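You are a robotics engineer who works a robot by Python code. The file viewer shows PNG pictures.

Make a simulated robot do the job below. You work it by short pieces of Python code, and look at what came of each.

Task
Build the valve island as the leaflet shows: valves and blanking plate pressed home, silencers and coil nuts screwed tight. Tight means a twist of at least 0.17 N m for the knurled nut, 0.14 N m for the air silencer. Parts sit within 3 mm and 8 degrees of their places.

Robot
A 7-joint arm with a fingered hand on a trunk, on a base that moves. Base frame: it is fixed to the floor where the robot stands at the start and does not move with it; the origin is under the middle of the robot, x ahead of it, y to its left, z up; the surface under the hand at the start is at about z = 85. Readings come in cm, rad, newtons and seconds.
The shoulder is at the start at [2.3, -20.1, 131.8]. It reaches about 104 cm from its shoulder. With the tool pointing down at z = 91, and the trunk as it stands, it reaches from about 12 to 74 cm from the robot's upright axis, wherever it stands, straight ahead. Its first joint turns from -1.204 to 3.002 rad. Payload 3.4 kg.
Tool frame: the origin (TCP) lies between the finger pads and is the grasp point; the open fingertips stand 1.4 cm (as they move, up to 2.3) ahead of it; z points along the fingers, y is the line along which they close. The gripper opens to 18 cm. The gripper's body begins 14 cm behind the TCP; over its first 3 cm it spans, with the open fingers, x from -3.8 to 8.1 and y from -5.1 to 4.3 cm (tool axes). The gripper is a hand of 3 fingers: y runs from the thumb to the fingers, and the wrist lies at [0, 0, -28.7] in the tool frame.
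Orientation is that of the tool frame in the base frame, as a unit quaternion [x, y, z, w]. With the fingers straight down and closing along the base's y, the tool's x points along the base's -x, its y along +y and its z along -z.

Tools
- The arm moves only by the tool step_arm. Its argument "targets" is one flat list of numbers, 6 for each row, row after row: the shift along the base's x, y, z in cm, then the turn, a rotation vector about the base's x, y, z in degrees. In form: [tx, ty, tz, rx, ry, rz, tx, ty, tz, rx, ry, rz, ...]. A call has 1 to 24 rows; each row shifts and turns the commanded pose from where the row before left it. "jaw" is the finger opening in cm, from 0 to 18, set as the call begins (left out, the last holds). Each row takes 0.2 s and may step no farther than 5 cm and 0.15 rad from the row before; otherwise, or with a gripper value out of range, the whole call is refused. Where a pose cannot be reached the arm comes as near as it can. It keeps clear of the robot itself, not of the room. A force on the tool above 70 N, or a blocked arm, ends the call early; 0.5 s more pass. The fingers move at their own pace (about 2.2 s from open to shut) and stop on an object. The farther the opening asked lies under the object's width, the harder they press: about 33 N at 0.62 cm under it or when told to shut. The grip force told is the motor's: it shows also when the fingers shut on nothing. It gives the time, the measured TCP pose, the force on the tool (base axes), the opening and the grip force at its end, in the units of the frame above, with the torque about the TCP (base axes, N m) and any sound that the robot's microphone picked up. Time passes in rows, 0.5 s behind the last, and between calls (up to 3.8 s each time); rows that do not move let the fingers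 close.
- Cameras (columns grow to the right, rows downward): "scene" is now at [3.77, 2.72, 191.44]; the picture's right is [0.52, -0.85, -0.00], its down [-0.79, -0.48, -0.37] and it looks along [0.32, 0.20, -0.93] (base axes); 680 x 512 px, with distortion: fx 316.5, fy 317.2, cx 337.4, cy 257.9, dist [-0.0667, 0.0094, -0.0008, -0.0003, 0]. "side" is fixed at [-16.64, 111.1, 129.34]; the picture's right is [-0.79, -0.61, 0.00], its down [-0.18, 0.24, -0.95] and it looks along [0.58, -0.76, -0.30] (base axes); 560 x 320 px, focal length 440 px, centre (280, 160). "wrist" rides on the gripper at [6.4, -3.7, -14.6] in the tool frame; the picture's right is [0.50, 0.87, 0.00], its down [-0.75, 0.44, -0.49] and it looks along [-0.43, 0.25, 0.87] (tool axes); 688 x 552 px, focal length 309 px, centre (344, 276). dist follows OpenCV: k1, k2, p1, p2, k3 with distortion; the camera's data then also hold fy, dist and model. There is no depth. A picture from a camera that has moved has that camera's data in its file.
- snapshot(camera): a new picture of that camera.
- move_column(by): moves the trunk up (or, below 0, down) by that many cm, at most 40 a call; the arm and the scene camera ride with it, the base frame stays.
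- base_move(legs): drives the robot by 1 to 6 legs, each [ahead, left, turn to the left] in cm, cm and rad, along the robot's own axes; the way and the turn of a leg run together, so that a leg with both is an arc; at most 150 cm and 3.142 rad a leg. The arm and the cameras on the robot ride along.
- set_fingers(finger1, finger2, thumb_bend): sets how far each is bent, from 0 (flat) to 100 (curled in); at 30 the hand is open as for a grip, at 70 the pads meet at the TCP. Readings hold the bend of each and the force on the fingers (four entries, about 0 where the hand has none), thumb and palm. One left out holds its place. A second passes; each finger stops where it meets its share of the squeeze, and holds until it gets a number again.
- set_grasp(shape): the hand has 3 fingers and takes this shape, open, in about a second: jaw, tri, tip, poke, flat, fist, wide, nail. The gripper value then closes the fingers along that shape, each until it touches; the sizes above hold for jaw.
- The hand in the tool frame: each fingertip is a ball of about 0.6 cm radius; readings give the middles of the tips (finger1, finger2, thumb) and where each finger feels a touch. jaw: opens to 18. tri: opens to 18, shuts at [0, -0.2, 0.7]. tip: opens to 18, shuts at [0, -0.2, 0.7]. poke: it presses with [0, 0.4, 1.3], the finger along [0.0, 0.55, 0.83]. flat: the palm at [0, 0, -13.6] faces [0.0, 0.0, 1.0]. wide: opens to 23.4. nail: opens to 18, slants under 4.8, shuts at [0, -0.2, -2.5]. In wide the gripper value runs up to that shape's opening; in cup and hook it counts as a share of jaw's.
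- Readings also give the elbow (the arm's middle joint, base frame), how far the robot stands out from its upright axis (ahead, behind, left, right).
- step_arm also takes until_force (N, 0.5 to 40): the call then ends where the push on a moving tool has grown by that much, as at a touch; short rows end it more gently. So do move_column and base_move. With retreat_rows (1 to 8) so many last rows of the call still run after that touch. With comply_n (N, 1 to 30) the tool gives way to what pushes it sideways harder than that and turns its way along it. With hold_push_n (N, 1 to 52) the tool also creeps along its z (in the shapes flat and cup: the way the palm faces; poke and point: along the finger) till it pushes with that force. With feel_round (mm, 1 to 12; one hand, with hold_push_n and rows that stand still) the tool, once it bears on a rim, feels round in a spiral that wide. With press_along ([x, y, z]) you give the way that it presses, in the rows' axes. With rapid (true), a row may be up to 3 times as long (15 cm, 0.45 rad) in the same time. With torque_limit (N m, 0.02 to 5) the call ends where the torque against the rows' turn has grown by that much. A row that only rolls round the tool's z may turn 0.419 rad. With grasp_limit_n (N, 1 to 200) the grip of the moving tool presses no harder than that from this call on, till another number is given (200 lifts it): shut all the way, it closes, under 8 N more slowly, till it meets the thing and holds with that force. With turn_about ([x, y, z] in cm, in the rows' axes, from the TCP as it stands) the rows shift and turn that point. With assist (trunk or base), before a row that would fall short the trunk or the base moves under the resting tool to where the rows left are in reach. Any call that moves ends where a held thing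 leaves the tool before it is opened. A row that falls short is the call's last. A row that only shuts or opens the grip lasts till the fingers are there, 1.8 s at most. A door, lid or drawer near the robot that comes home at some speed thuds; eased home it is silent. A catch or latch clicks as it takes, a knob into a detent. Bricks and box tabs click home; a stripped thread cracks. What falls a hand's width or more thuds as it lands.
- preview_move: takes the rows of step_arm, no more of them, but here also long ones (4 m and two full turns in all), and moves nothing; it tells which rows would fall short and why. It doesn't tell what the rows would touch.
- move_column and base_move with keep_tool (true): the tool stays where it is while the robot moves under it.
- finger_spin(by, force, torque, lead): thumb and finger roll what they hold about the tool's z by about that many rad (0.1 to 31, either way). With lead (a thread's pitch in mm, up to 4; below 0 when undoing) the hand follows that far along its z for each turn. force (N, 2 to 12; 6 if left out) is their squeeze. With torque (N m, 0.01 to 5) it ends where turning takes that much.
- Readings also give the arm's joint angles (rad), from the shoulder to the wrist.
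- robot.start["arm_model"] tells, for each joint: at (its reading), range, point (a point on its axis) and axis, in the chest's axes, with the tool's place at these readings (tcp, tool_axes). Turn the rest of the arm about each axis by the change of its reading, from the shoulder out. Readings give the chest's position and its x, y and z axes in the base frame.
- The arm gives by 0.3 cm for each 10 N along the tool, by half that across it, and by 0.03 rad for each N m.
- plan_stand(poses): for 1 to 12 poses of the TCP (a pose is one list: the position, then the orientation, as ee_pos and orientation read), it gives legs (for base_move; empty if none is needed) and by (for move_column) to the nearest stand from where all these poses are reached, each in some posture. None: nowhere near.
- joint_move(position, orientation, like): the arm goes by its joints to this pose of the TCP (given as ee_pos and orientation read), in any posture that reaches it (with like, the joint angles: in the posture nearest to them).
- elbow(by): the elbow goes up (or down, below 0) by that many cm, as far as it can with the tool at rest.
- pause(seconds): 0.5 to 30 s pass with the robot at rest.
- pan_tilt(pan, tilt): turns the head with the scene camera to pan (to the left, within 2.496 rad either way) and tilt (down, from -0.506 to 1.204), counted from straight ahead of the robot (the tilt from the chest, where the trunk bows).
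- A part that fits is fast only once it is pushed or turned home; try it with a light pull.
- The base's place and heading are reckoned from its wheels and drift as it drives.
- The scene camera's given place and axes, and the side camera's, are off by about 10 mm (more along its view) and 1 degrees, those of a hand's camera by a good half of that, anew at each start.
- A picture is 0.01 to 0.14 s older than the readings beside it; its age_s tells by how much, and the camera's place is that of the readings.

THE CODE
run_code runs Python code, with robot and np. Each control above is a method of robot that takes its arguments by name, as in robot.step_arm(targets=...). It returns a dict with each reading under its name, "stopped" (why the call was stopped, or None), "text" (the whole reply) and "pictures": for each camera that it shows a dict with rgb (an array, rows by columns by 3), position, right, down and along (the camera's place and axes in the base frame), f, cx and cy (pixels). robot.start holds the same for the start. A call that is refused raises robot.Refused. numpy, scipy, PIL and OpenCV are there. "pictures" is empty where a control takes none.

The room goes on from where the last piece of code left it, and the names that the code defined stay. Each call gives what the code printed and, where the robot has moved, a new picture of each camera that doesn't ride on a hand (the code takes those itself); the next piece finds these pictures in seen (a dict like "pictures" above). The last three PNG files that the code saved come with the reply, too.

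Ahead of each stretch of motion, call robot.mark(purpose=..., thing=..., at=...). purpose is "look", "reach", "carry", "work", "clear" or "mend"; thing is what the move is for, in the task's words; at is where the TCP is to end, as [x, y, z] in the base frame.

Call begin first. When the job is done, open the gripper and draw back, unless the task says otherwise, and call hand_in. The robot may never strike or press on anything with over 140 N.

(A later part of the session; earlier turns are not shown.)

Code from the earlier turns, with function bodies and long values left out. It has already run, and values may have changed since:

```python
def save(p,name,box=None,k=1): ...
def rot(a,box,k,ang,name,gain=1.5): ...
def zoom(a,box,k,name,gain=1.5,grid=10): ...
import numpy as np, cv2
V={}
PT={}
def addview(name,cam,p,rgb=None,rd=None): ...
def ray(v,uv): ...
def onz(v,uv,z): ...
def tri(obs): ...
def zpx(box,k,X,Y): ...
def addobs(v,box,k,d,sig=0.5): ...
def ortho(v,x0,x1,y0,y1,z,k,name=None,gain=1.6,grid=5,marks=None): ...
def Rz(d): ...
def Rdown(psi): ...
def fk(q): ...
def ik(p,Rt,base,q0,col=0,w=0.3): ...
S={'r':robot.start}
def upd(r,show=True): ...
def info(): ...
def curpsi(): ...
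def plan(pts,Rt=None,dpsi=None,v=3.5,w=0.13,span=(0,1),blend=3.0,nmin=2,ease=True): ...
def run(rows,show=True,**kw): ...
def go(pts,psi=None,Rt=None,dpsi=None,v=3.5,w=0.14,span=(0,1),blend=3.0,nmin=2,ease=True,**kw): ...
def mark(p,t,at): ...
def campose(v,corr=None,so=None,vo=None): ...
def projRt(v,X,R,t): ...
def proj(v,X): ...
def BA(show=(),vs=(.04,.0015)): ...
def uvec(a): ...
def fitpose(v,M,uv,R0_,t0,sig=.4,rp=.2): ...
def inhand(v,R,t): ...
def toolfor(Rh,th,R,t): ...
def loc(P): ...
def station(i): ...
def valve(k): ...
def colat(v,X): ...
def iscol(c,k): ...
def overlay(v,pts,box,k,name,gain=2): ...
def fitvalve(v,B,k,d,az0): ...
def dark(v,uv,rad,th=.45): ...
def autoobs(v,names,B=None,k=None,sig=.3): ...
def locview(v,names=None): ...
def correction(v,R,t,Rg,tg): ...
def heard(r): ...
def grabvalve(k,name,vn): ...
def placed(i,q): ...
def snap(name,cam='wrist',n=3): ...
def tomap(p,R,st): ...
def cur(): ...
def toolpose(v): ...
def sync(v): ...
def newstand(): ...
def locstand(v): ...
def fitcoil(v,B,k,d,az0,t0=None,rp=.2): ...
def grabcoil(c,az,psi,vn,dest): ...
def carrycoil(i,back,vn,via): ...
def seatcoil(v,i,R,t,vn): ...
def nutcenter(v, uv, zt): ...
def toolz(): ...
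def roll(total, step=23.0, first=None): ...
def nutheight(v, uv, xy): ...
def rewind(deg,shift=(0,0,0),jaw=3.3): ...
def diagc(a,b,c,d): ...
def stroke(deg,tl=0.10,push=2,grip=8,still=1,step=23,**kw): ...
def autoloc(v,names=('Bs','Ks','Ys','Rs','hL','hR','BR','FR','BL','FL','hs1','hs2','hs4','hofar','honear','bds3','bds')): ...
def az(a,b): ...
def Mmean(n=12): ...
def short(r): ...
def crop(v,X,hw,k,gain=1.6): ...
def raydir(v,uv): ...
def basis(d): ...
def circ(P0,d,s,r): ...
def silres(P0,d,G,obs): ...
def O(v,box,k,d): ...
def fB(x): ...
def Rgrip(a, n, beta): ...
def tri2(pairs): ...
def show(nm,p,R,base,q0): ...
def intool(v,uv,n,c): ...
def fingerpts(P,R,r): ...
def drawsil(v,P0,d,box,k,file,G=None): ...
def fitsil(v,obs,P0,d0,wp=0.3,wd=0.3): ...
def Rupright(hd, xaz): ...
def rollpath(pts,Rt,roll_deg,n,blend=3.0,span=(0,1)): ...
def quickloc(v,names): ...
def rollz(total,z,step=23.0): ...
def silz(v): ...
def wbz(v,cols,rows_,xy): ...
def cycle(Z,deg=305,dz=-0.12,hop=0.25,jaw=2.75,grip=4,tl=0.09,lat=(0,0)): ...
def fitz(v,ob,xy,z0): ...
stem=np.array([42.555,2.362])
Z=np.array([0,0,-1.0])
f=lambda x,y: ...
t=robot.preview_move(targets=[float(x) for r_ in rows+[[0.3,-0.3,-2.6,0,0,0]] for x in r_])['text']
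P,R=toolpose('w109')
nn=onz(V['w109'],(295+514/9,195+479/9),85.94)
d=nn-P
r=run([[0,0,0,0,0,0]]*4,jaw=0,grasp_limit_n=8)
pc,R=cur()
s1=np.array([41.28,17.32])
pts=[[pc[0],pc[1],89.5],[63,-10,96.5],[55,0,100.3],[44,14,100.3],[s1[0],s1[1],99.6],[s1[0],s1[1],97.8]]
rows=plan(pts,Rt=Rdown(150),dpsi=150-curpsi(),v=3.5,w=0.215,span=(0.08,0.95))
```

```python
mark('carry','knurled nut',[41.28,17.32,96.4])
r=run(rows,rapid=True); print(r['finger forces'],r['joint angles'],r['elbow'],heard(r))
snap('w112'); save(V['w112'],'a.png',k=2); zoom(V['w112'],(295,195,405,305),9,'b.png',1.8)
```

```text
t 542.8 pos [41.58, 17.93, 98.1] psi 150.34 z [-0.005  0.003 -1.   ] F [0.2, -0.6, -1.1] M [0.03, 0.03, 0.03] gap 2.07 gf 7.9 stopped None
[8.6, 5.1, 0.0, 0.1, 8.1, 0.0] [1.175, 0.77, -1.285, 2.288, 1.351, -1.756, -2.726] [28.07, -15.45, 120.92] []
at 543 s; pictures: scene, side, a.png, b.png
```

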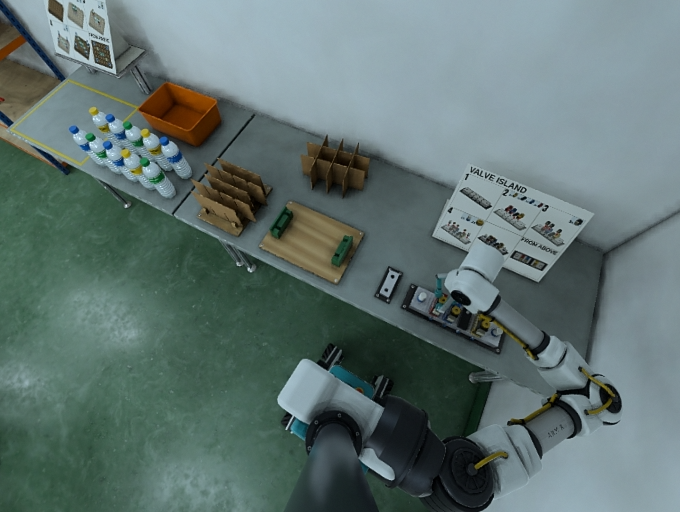

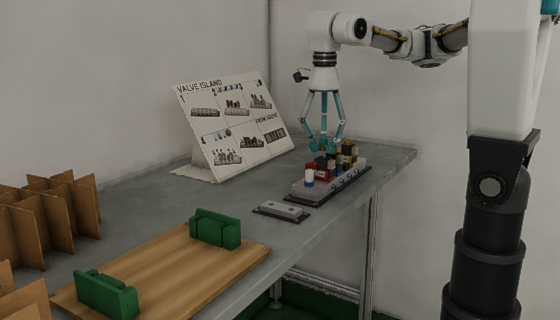

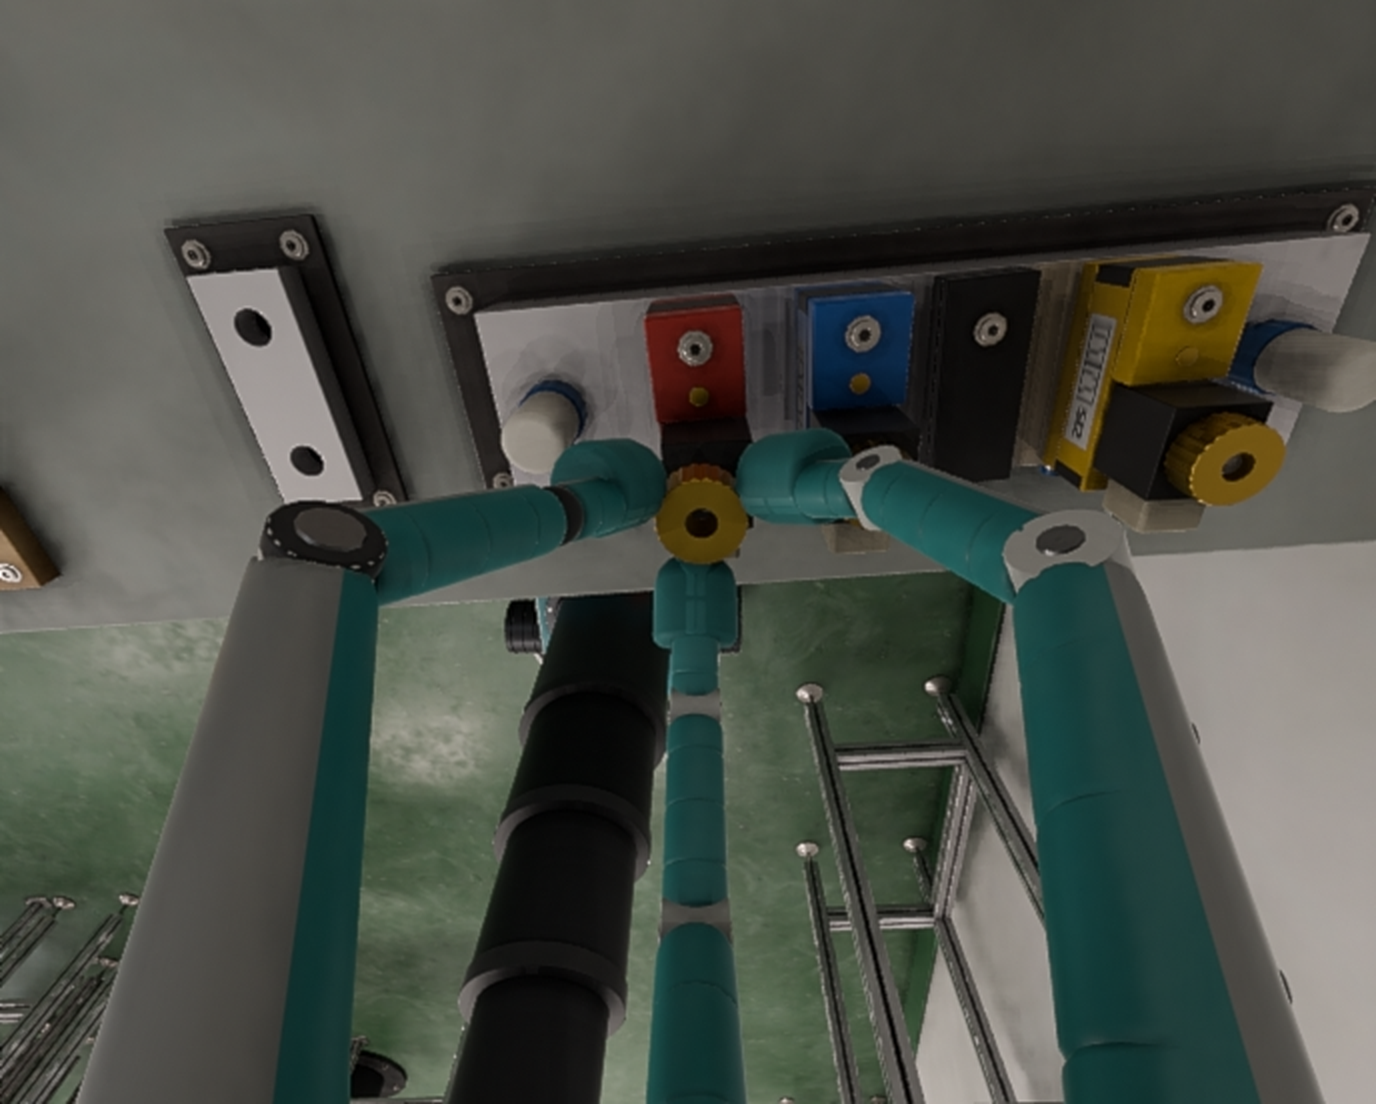

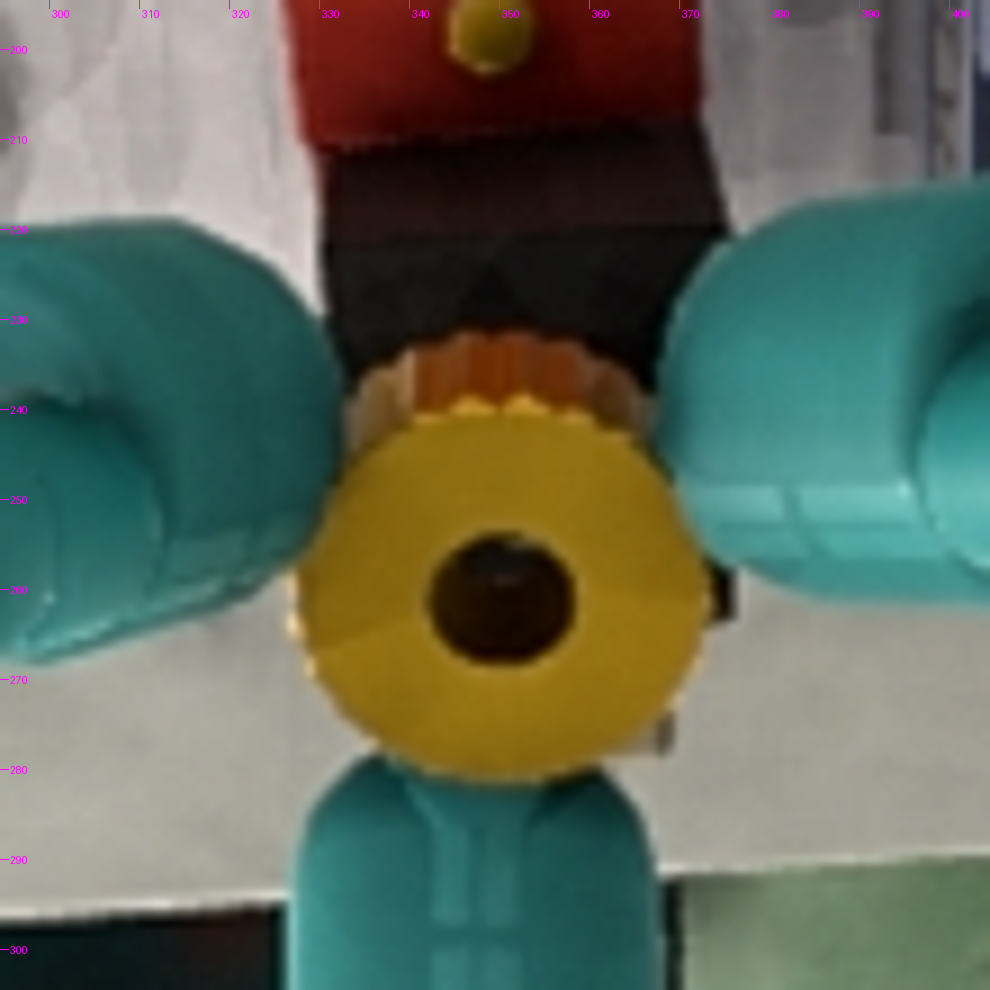

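```python
autoobs('w112',{'Rs':(694,348),'Bs':(863,333),'Ks':(990,329),'Ys':(1205,303),'BL':(458,299),'BR':(1345,217),'hs1':(293,244),'hs2':(195,254)})
locview('w112'); sync('w112'); print(toolpose('w112'))
nt,nm_=nutcenter('w112',(295+502/9,195+600/9),0.42); print(nt,nm_, s1-nm_[:2])
f=lambda x,y:onz(V['w112'],(295+x/9,195+y/9),94.38)
a=f(325,245); b=f(727,224); c=f(735,617); print(a,b,c,az(b,a)-90,az(c,b))
print(nutheight('w112',(1239/2,464/2),stem))
zoom(V['w112'],(530,170,660,280),8,'a.png',2.2)
```

```text
[('Rs', [0.6, 0.9]), ('Bs', [0.8, 1.3]), ('Ks', [1.5, 0.8]), ('Ys', [1.7, 1.4]), ('BL', [-0.3, 1.2]), ('BR', [1.1, 1.7]), ('hs1', [-1.0, 0.9]), ('hs2', [-1.2, 0.6])]
view off [-0.22   0.146  0.006  0.001 -0.003  0.001] [('Rs', 0.5), ('Bs', 0.8), ('Ks', 0.4), ('Ys', 0.4), ('BL', 0.8), ('BR', 0.3), ('hs1', 0.2), ('hs2', 0.4)]
(array([41.629, 17.636, 98.007]), array([[ 0.865, -0.502, -0.003],
       [-0.502, -0.865, -0.001],
       [-0.002,  0.002, -1.   ]]))
[0.137 0.07  0.42 ] [41.711 17.507 97.587] [-0.431 -0.187]
[42.738 18.662 94.38 ] [42.895 15.995 94.38 ] [39.977 15.786 94.38 ] 3.3778477459257346 4.106649257928597
(array([42.639,  2.327, 95.528]), np.float64(0.09117213735028579))
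at 543 s; pictures: a.png
```

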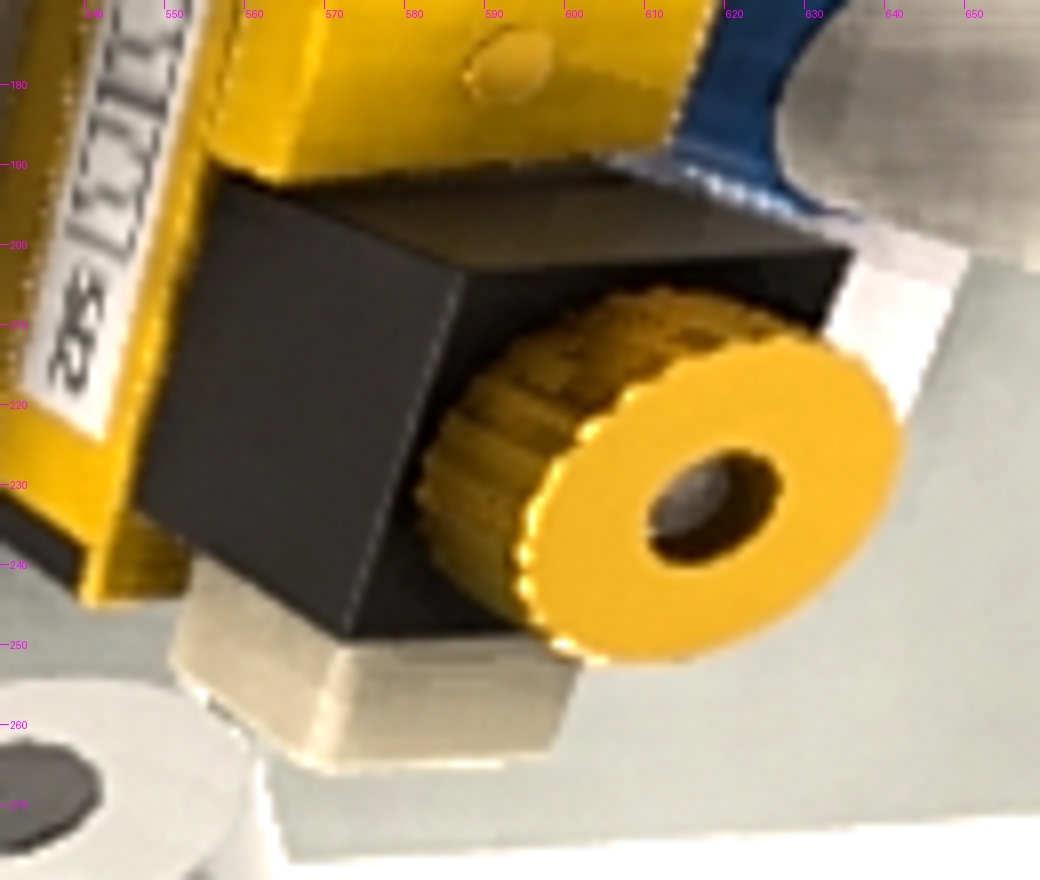

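```python
f=lambda x,y:onz(V['w112'],(530+x/8,170+y/8),94.38)
a=f(462,272); b=f(852,247); c=f(342,638); print('yellow',a,b,c,az(b,a)-90,az(c,a))
r=run([[-0.2,-0.09,-0.25,0,0,0],[-0.17,-0.08,-0.4,0,0,0],[-0.05,-0.02,-0.25,0,0,0]])
snap('w113'); save(V['w113'],'a.png',k=2); zoom(V['w113'],(295,195,405,305),9,'b.png',1.8)
```

```text
yellow [43.904  3.819 94.38 ] [44.097  1.112 94.38 ] [41.014  3.635 94.38 ] 4.068823942818469 3.6309601231740096
t 543.8 pos [41.06, 17.71, 97.03] psi 150.34 z [-0.003  0.003 -1.   ] F [0.6, 0.1, 0.2] M [-0.01, -0.03, 0.0] gap 2.07 gf 8.0 stopped None
at 544 s; pictures: scene, side, a.png, b.png
```

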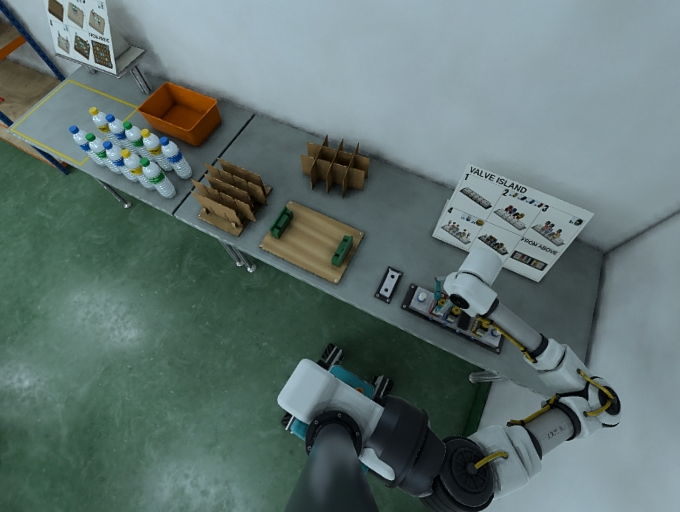

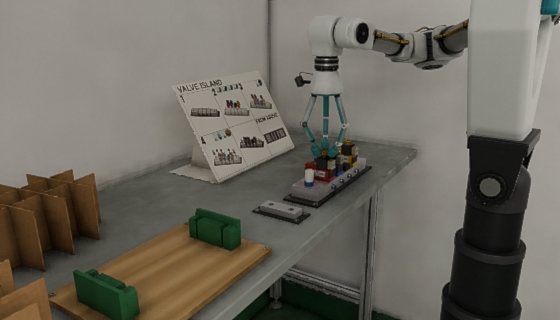

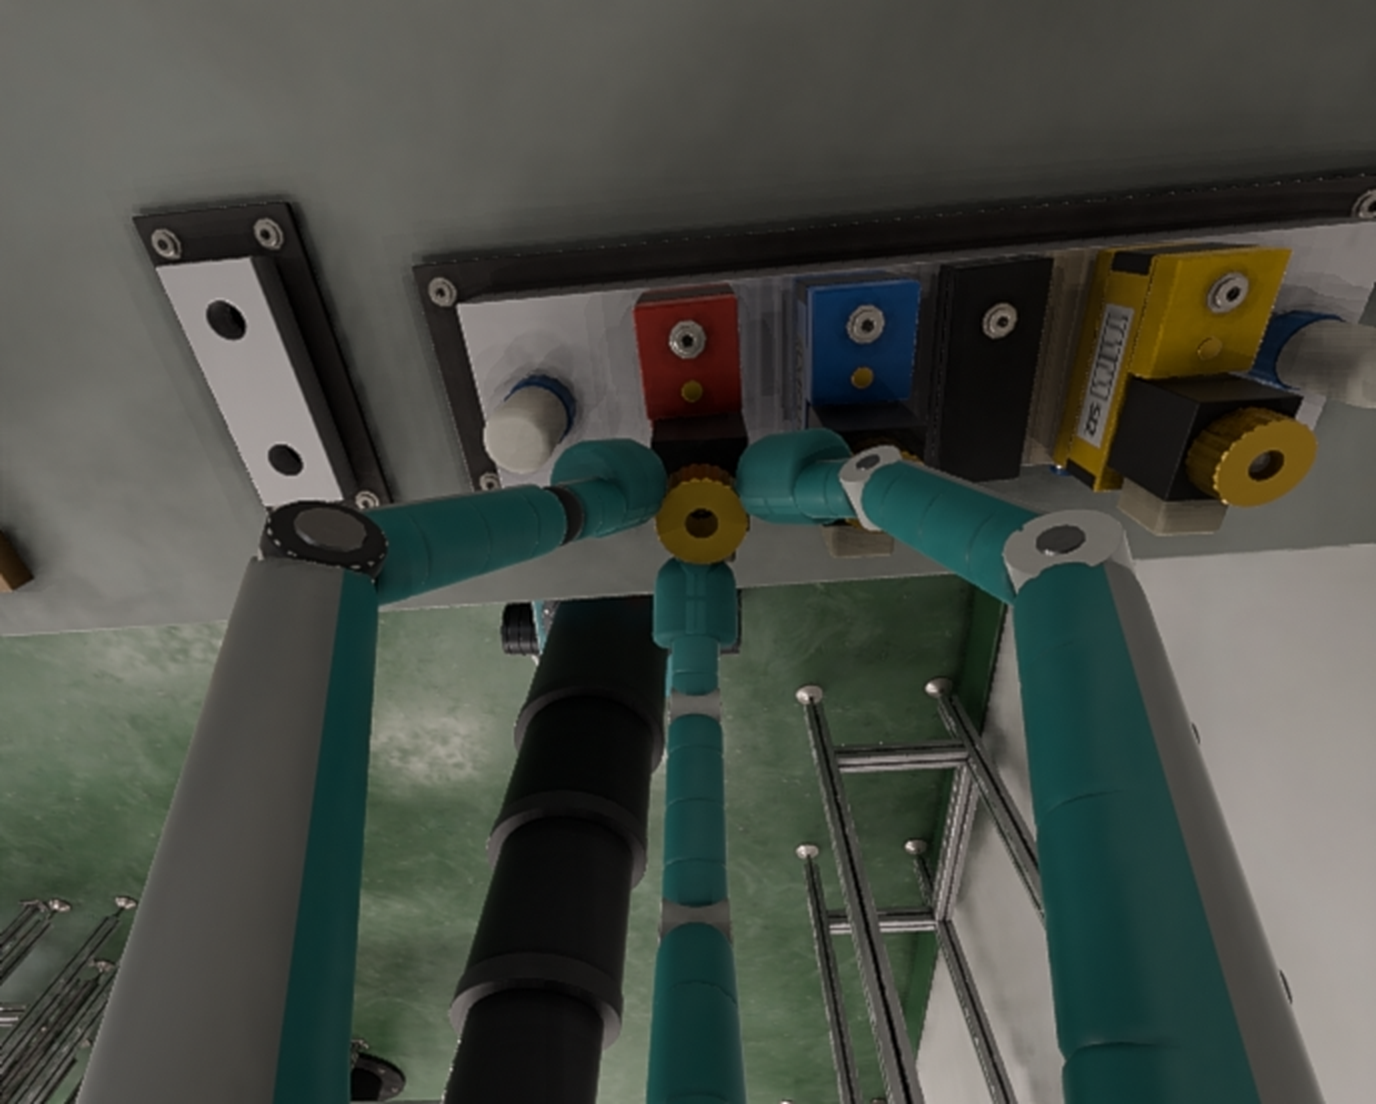

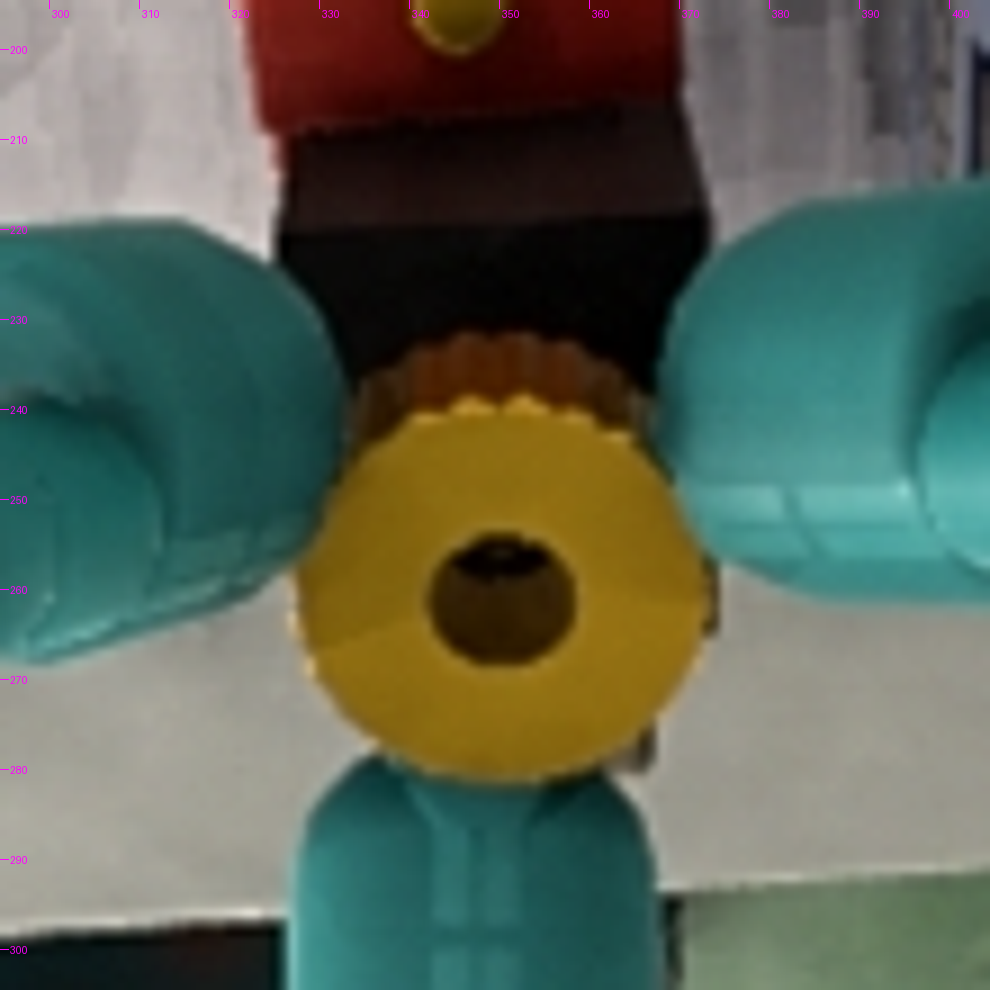

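```python
autoobs('w113',{'Rs':(687,340),'Bs':(867,324),'Ks':(1000,320),'Ys':(1230,292),'BL':(441,291),'hs1':(268,233),'hs2':(165,243)})
locview('w113'); sync('w113'); print(toolpose('w113'))
nt,nm_=nutcenter('w113',(295+502/9,195+600/9),0.42); d=s1-nm_[:2]; print(nt,nm_,d)
assert np.linalg.norm(d)<0.25
rows=[[d[0],d[1],-0.15,0,0,0],[0,0,-0.18,0,0,0],[0,0,-0.12,0,0,0],[0,0,-0.1,0,0,0],[0,0,-0.1,0,0,0],[0,0,-0.1,0,0,0],[0,0,-0.08,0,0,0]]
r=run(rows,until_force=2.5); print(heard(r),r['finger forces'])
snap('w114'); save(V['w114'],'a.png',k=2); zoom(V['w114'],(295,195,405,305),9,'b.png',1.8)
```

```text
[('Rs', [0.2, 0.7]), ('Bs', [0.3, 1.0]), ('Ks', [1.3, 1.0]), ('Ys', [1.6, 1.1]), ('BL', [-0.2, 0.7]), ('hs1', [-1.3, 0.9]), ('hs2', [-1.1, 0.9])]
view off [-0.084  0.148  0.134 -0.001 -0.001 -0.   ] [('Rs', 0.5), ('Bs', 1.0), ('Ks', 0.3), ('Ys', 0.2), ('BL', 0.6), ('hs1', 0.1), ('hs2', 0.4)]
(array([41.189, 17.414, 96.987]), array([[ 0.865, -0.502, -0.002],
       [-0.502, -0.865, -0.002],
       [-0.001,  0.002, -1.   ]]))
[0.136 0.069 0.42 ] [41.272 17.285 96.567] [0.008 0.035]
t 545.3 pos [41.06, 17.68, 96.72] psi 150.34 z [-0.003  0.003 -1.   ] F [0.3, -0.7, -0.9] M [-0.04, 0.01, 0.01] gap 2.06 gf 8.6 stopped stopped in row 5: the force on the tool changed by as much as was asked; the commanded pose now lies on the row's line, as far along as the tool got
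[] [8.9, 4.6, 0.0, 0.0, 8.1, 0.0]
at 545 s; pictures: scene, side, a.png, b.png
```

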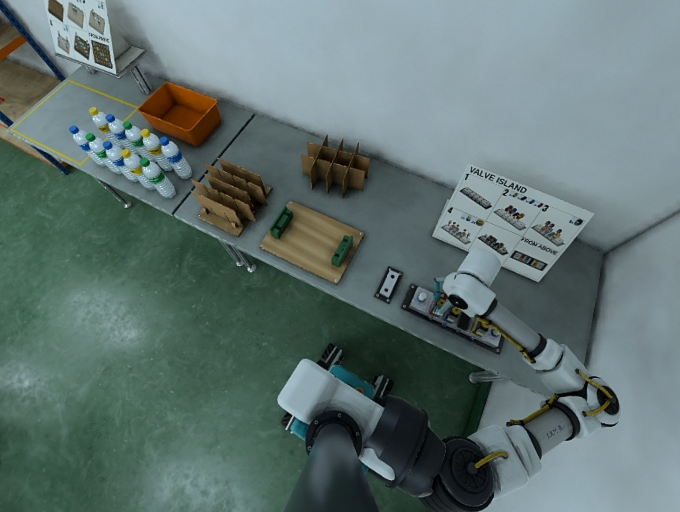

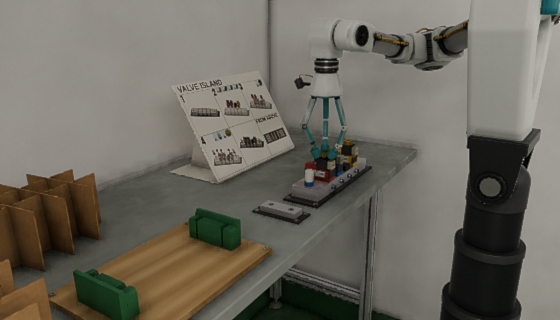

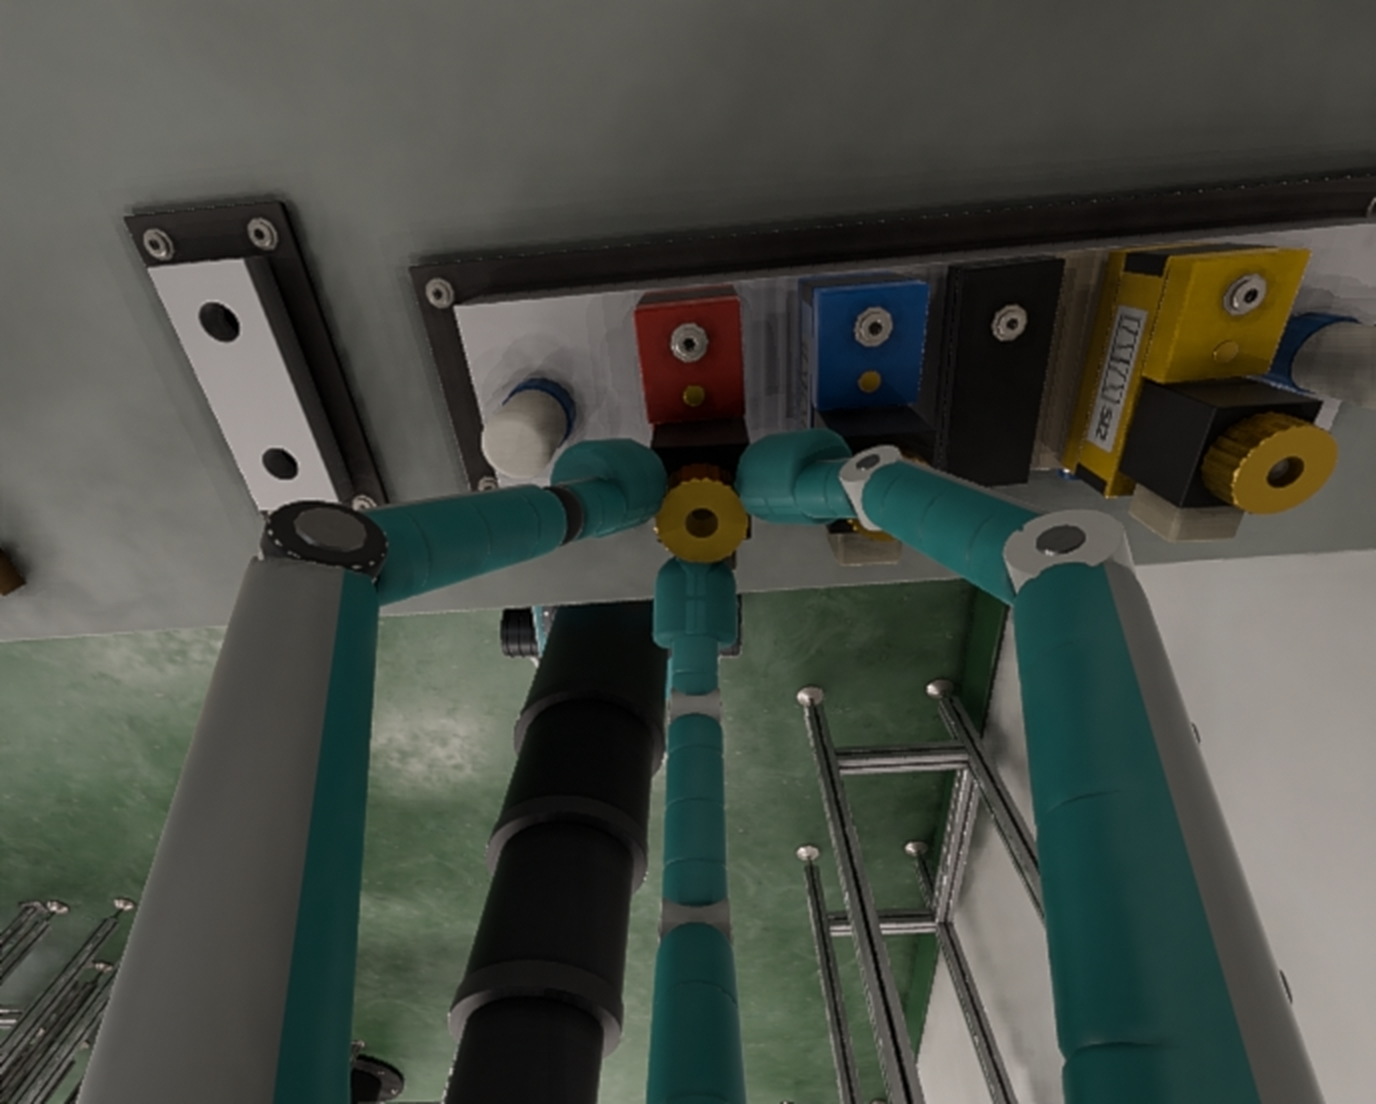

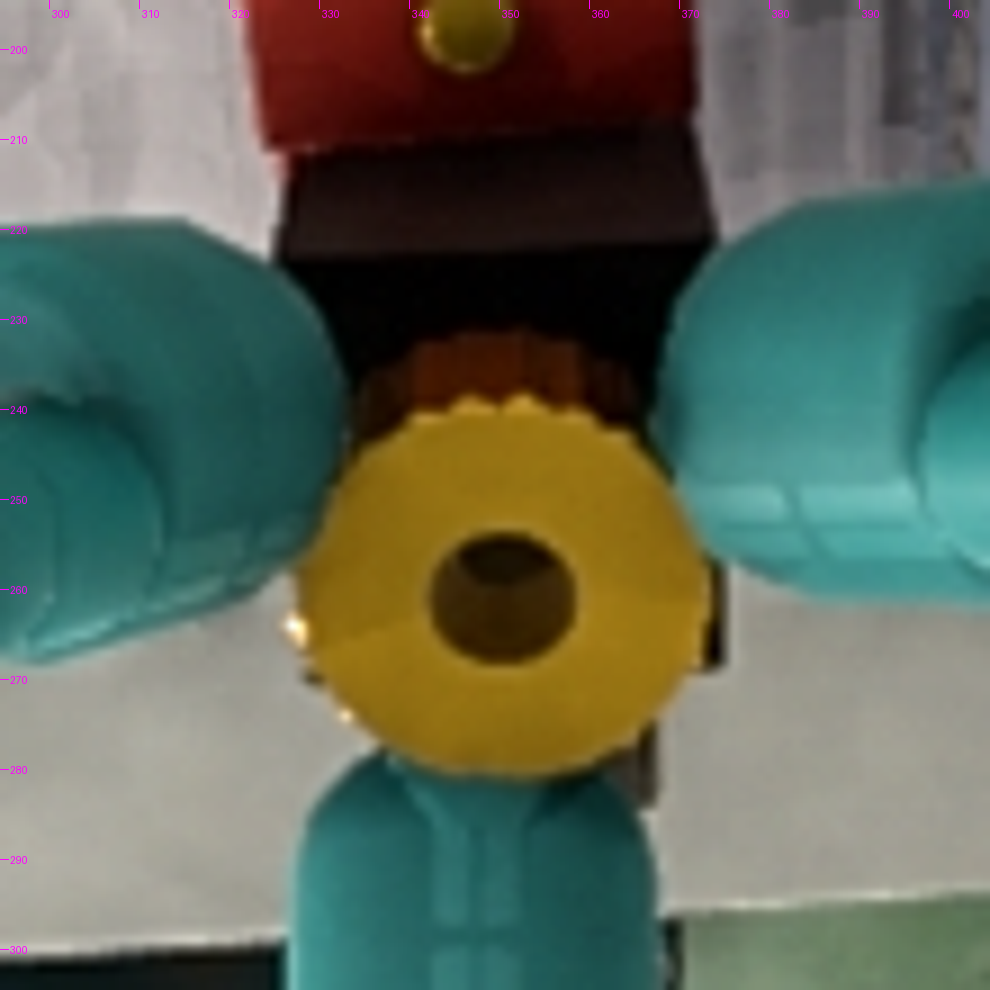

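```python
autoobs('w114',{'Rs':(689,343),'Bs':(874,327),'Ks':(1010,322),'Ys':(1247,294),'BL':(438,292),'hs1':(261,233),'hs2':(156,243)})
locview('w114'); sync('w114'); print(toolpose('w114'))
uv=(295+502/9,195+598/9)
print(nutcenter('w114',uv,0.42), nutheight('w114',uv,s1))
print(S['r']['text'])
```

```text
[('Rs', [0.1, 0.8]), ('Bs', [0.6, 0.8]), ('Ks', [1.1, 1.1]), ('Ys', [1.9, 1.1]), ('BL', [-0.0, 1.2]), ('hs1', [-0.9, 0.7]), ('hs2', [-0.8, 0.9])]
view off [-0.075  0.126 -0.084 -0.001 -0.002 -0.   ] [('Rs', 0.9), ('Bs', 1.2), ('Ks', 0.3), ('Ys', 0.2), ('BL', 1.1), ('hs1', 0.2), ('hs2', 0.4)]
(array([41.185, 17.482, 96.49 ]), array([[ 0.865, -0.502, -0.003],
       [-0.502, -0.865, -0.001],
       [-0.003,  0.002, -1.   ]]))
(array([0.148, 0.062, 0.42 ]), array([41.28 , 17.354, 96.07 ])) (array([41.279, 17.354, 96.067]), np.float64(0.034092124897893775))
time: 545.3
ee_pos: [41.06, 17.68, 96.72]
orientation: [0.967, -0.256, -0.002, -0.001]
wrist_force: [0.3, -0.7, -0.9]
moment: [-0.04, 0.01, 0.01]
finger_gap: 2.06
grasp_force: 8.6
shape: tip
bend: [65.0, 66.0, 65.0]
finger forces: [8.9, 4.6, 0.0, 0.0, 8.1, 0.0]
fingertips: [[1.61, 0.87, 0.63], [-1.33, 0.68, 0.8], [-0.01, -1.63, 0.64]]
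touch: [[1.31, 0.6, 0.67], [-0.91, 0.66, 0.68], [0.15, -1.22, 0.69]]
joint angles: [1.148, 0.777, -1.306, 2.293, 1.312, -1.738, -2.726]
elbow: [27.61, -15.91, 120.44]
joints allow a turn about the tool's z of: [5.76, -0.175]
trunk travel left (down, up): [-42.7, 11.6]
robot x, y, heading: [-2.69, 28.56, 0.014]
stands out: [53.5, 28.1, 26.4, 52.9]
chest position: [-1.87, 28.05, 132.04]
chest axes: [[0.9998, 0.0138, -0.011], [-0.0138, 0.9999, 0.004], [0.0111, -0.0039, 0.9999]]
head pan, tilt: [0.548, 1.187]
stopped in row 5: the force on the tool changed by as much as was asked; the commanded pose now lies on the row's line, as far along as the tool got
at 545 s; pictures: none, as the robot has not moved
```

```python
mark('work','knurled nut',[41.28,17.32,96.15])
r=run([[0,0,0,0,0,0]]*2+roll(315),hold_push_n=2,torque_limit=0.10,turn_about=[0.09,-0.14,0]); print(heard(r),r['finger forces'],r['joint angles'])
snap('w115'); save(V['w115'],'a.png',k=2); zoom(V['w115'],(295,195,405,305),9,'b.png',1.8)
```

```text
t 549.6 pos [41.15, 17.6, 96.38] psi -164.49 z [-0.002 -0.    -1.   ] F [3.3, -1.3, 0.8] M [0.01, -0.04, 0.03] gap 2.11 gf 7.8 stopped None
[] [8.6, 6.7, 0.1, 0.0, 8.0, 0.0] [0.799, 0.63, -0.923, 2.288, 1.148, -2.037, 2.665]
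at 550 s; pictures: scene, side, a.png, b.png
```

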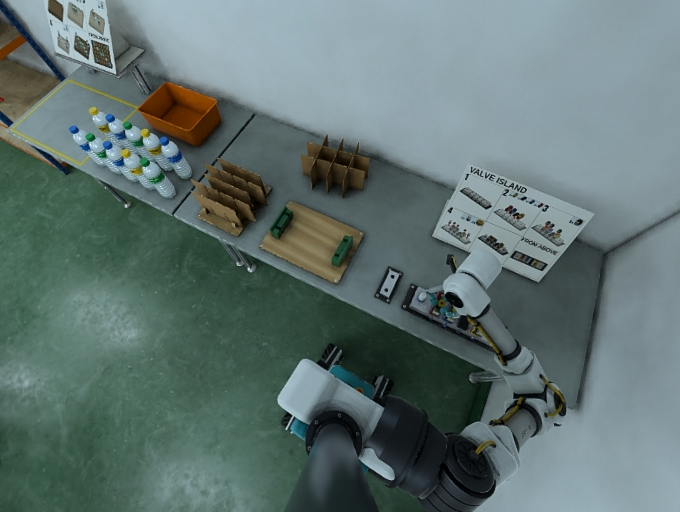

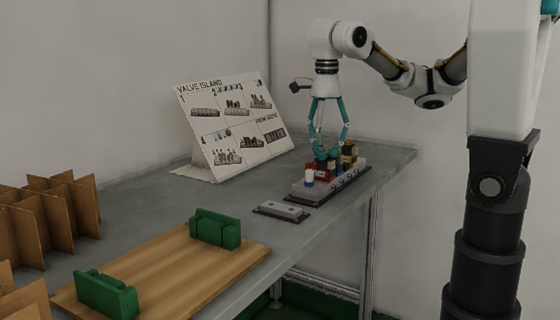

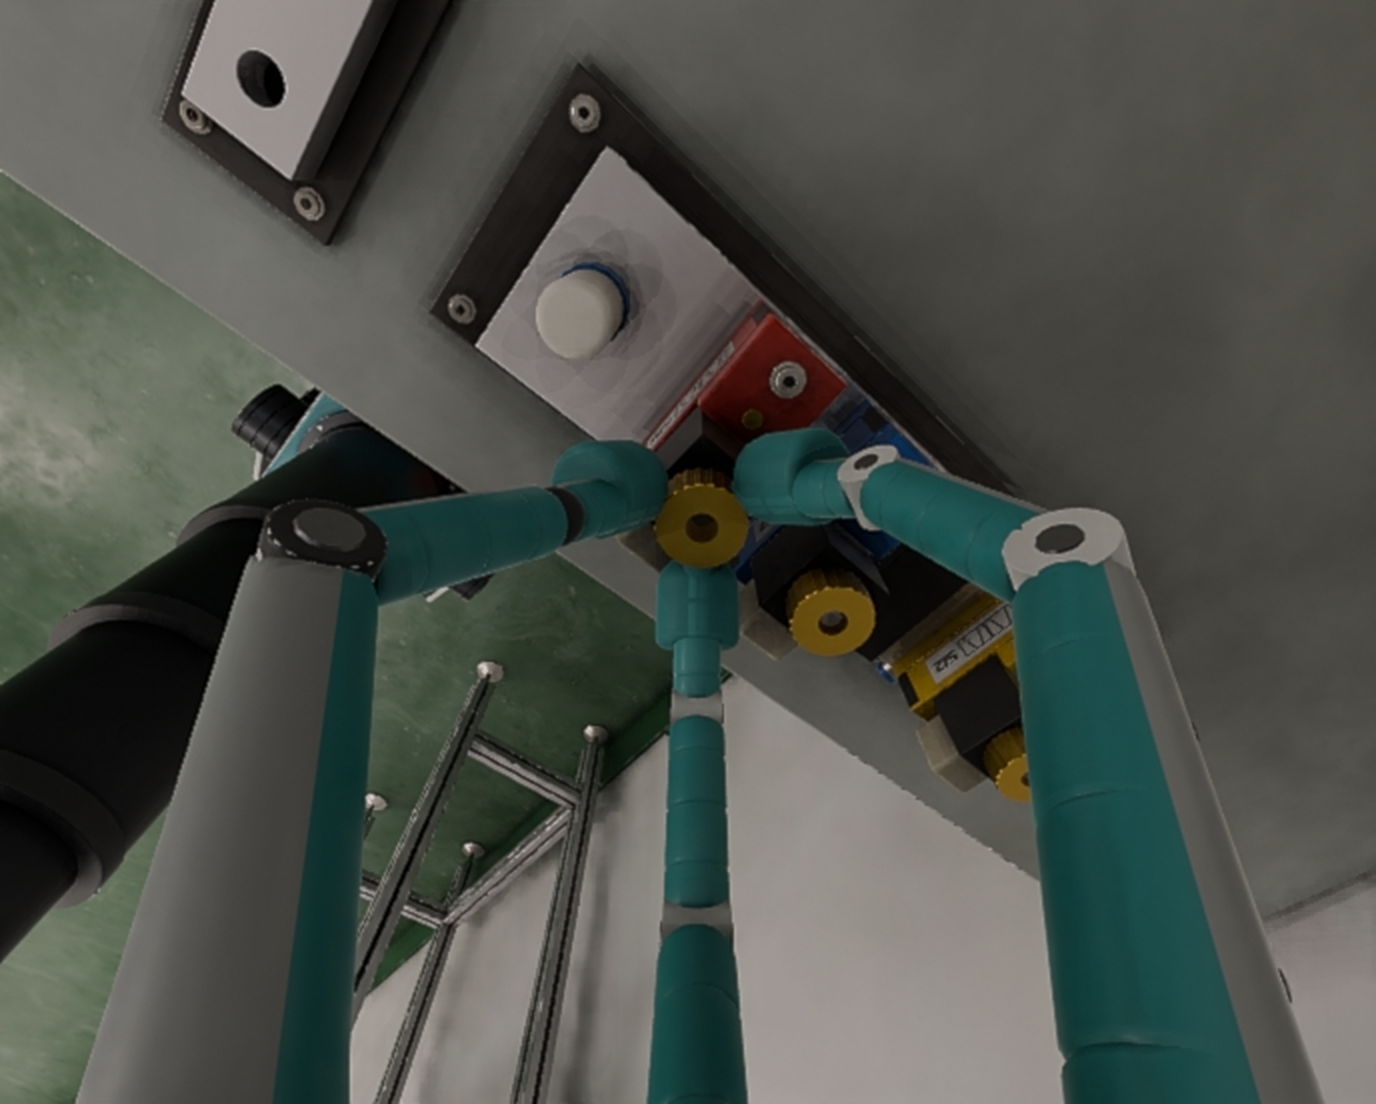

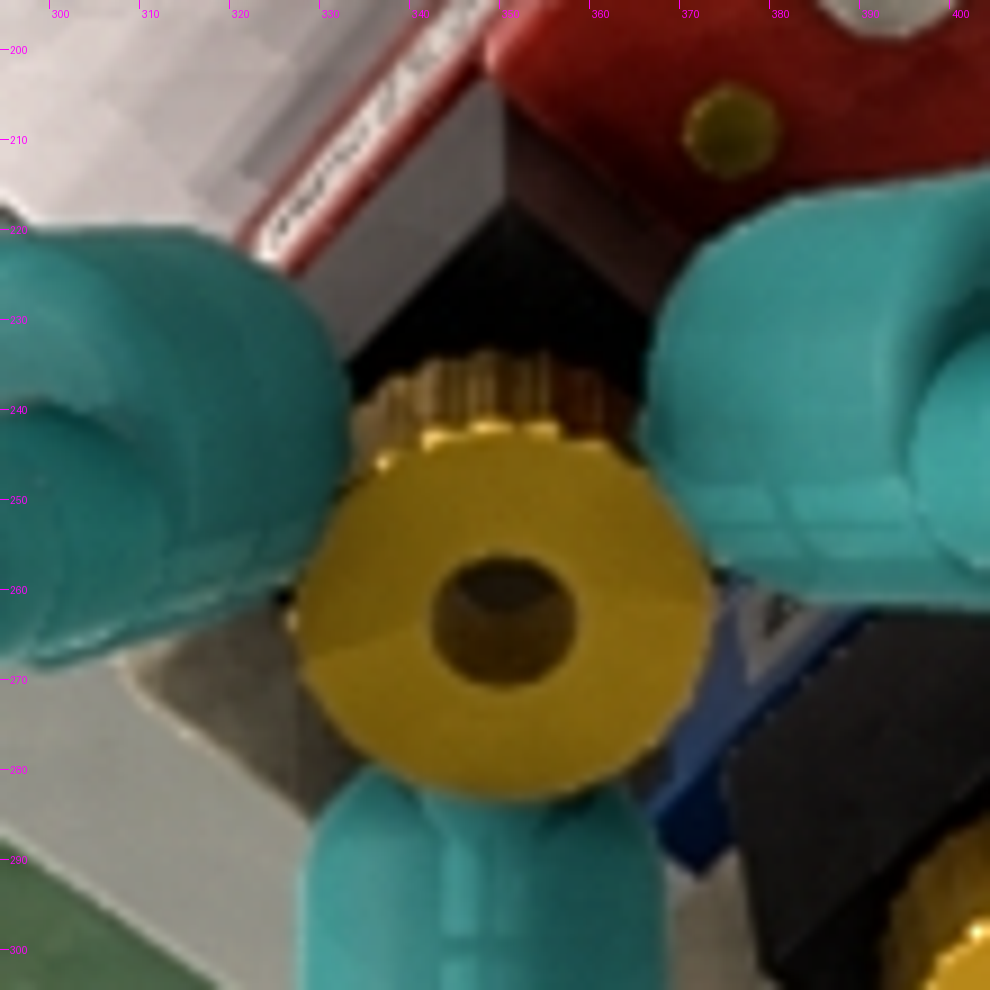

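```python
autoobs('w115',{'Rs':(789,380),'BL':(584,112),'FL':(461,308),'hs3':(310,204)})
locview('w115'); sync('w115'); print(toolpose('w115'))
uv=(295+504/9,195+622/9)
print(nutheight('w115',uv,s1), nutheight('w115',(832/2,623/2),(41.71,12.33)))
f=lambda x,y:onz(V['w115'],(295+x/9,195+y/9),94.38)
a=f(508,203); b=f(650,318); c=f(345,372); print(a,b,c,az(b,a)-90,az(c,a))
print(S['r']['elbow'])
```

```text
[('Rs', [0.1, 1.0]), ('BL', [-0.1, 0.4]), ('FL', [-0.3, 1.1]), ('hs3', [-1.9, -0.1])]
view off [-0.096  0.178  0.215  0.002 -0.001  0.002] [('Rs', 0.3), ('BL', 0.5), ('FL', 0.5), ('hs3', 0.6)]
(array([41.22 , 17.421, 96.442]), array([[ 0.966,  0.258,  0.003],
       [ 0.258, -0.966,  0.001],
       [ 0.003, -0.001, -1.   ]]))
(array([41.3  , 17.301, 96.083]), np.float64(0.027796470771857422)) (array([41.742, 12.316, 95.782]), np.float64(0.03453414385242959))
[42.703 18.68  94.38 ] [42.814 17.541 94.38 ] [41.225 18.612 94.38 ] 5.586255248334538 2.6418539543710877
[24.8, -11.83, 110.56]
at 550 s; pictures: none, as the robot has not moved
```

```python
PT['Bnut']=np.array([41.712,12.33,95.45]); PT['Ynut']=np.array([42.56,2.36,95.45])
zoom(V['w115'],(380,275,450,345),12,'a.png',1.8)
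addobs('w115',(0,0,688,552),2,{'Bnut':(832,623)},0.3)
locview('w115'); sync('w115'); print(toolpose('w115'))
print(nutheight('w115',uv,s1), nutheight('w115',(832/2,623/2),(41.71,12.33)))
print(zpx((0,0,688,552),2,832,623) if True else 0)
```

```text
view off [-0.095  0.01   0.005  0.01   0.     0.001] [('Rs', 0.5), ('BL', 0.9), ('FL', 0.4), ('hs3', 1.0), ('Bnut', 0.7)]
(array([41.199, 17.368, 96.199]), array([[ 0.966,  0.258,  0.002],
       [ 0.258, -0.966,  0.009],
       [ 0.004, -0.008, -1.   ]]))
(array([41.316, 17.286, 95.944]), np.float64(0.049706104026359166)) (array([41.741, 12.316, 95.573]), np.float64(0.03398768324409006))
[415.5 311. ]
at 550 s; pictures: a.png
```

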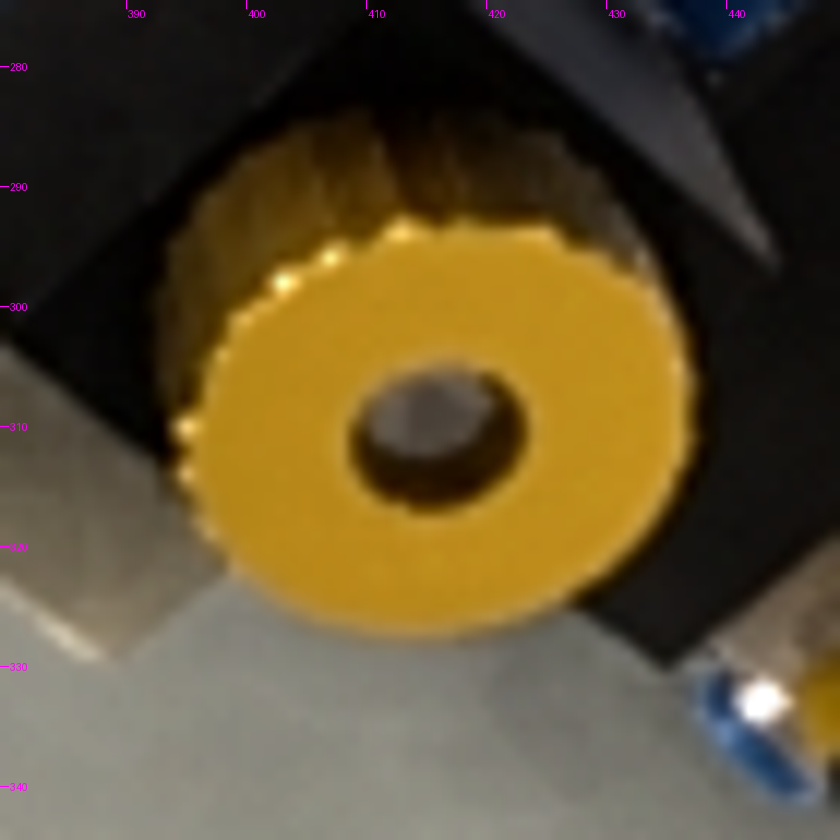

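```python
r=run([[0,0,0,0,0,0],[0.12,-0.07,0.13,0,0,0]]+rollz(-315,Z),jaw=3.3)
snap('w116'); zoom(V['w116'],(295,195,405,305),9,'b.png',1.8)
def locauto(v,names):
    d={n:tuple(2*np.array(proj(V[v],PT[n]))+1) for n in names}
    autoobs(v,d); locview(v); sync(v); return toolpose(v)
LM=['Rs','Bs','Ks','Ys','BL','hs1','hs2']
print(locauto('w116',LM)); save(V['w116'],'a.png',k=2)
```

```text
t 554.5 pos [41.08, 17.51, 96.34] psi 150.68 z [-0.005 -0.003 -1.   ] F [0.1, 0.0, -0.7] M [0.02, 0.03, 0.03] gap 3.34 gf 0.0 stopped None
[('Rs', [1.2, -1.7]), ('Bs', [2.8, -1.3]), ('Ks', [1.2, -1.3]), ('Ys', [1.5, -1.9]), ('BL', [2.0, 0.0]), ('hs1', [2.0, -0.5]), ('hs2', [1.5, -0.9])]
view off [-0.106  0.112  0.074 -0.    -0.002 -0.001] [('Rs', 0.8), ('Bs', 1.0), ('Ks', 0.3), ('Ys', 0.2), ('BL', 0.9), ('hs1', 0.2), ('hs2', 0.5)]
(array([41.194, 17.278, 96.369]), array([[ 0.867, -0.499, -0.003],
       [-0.499, -0.867, -0.004],
       [-0.001,  0.005, -1.   ]]))
at 554 s; pictures: scene, side, b.png, a.png
```

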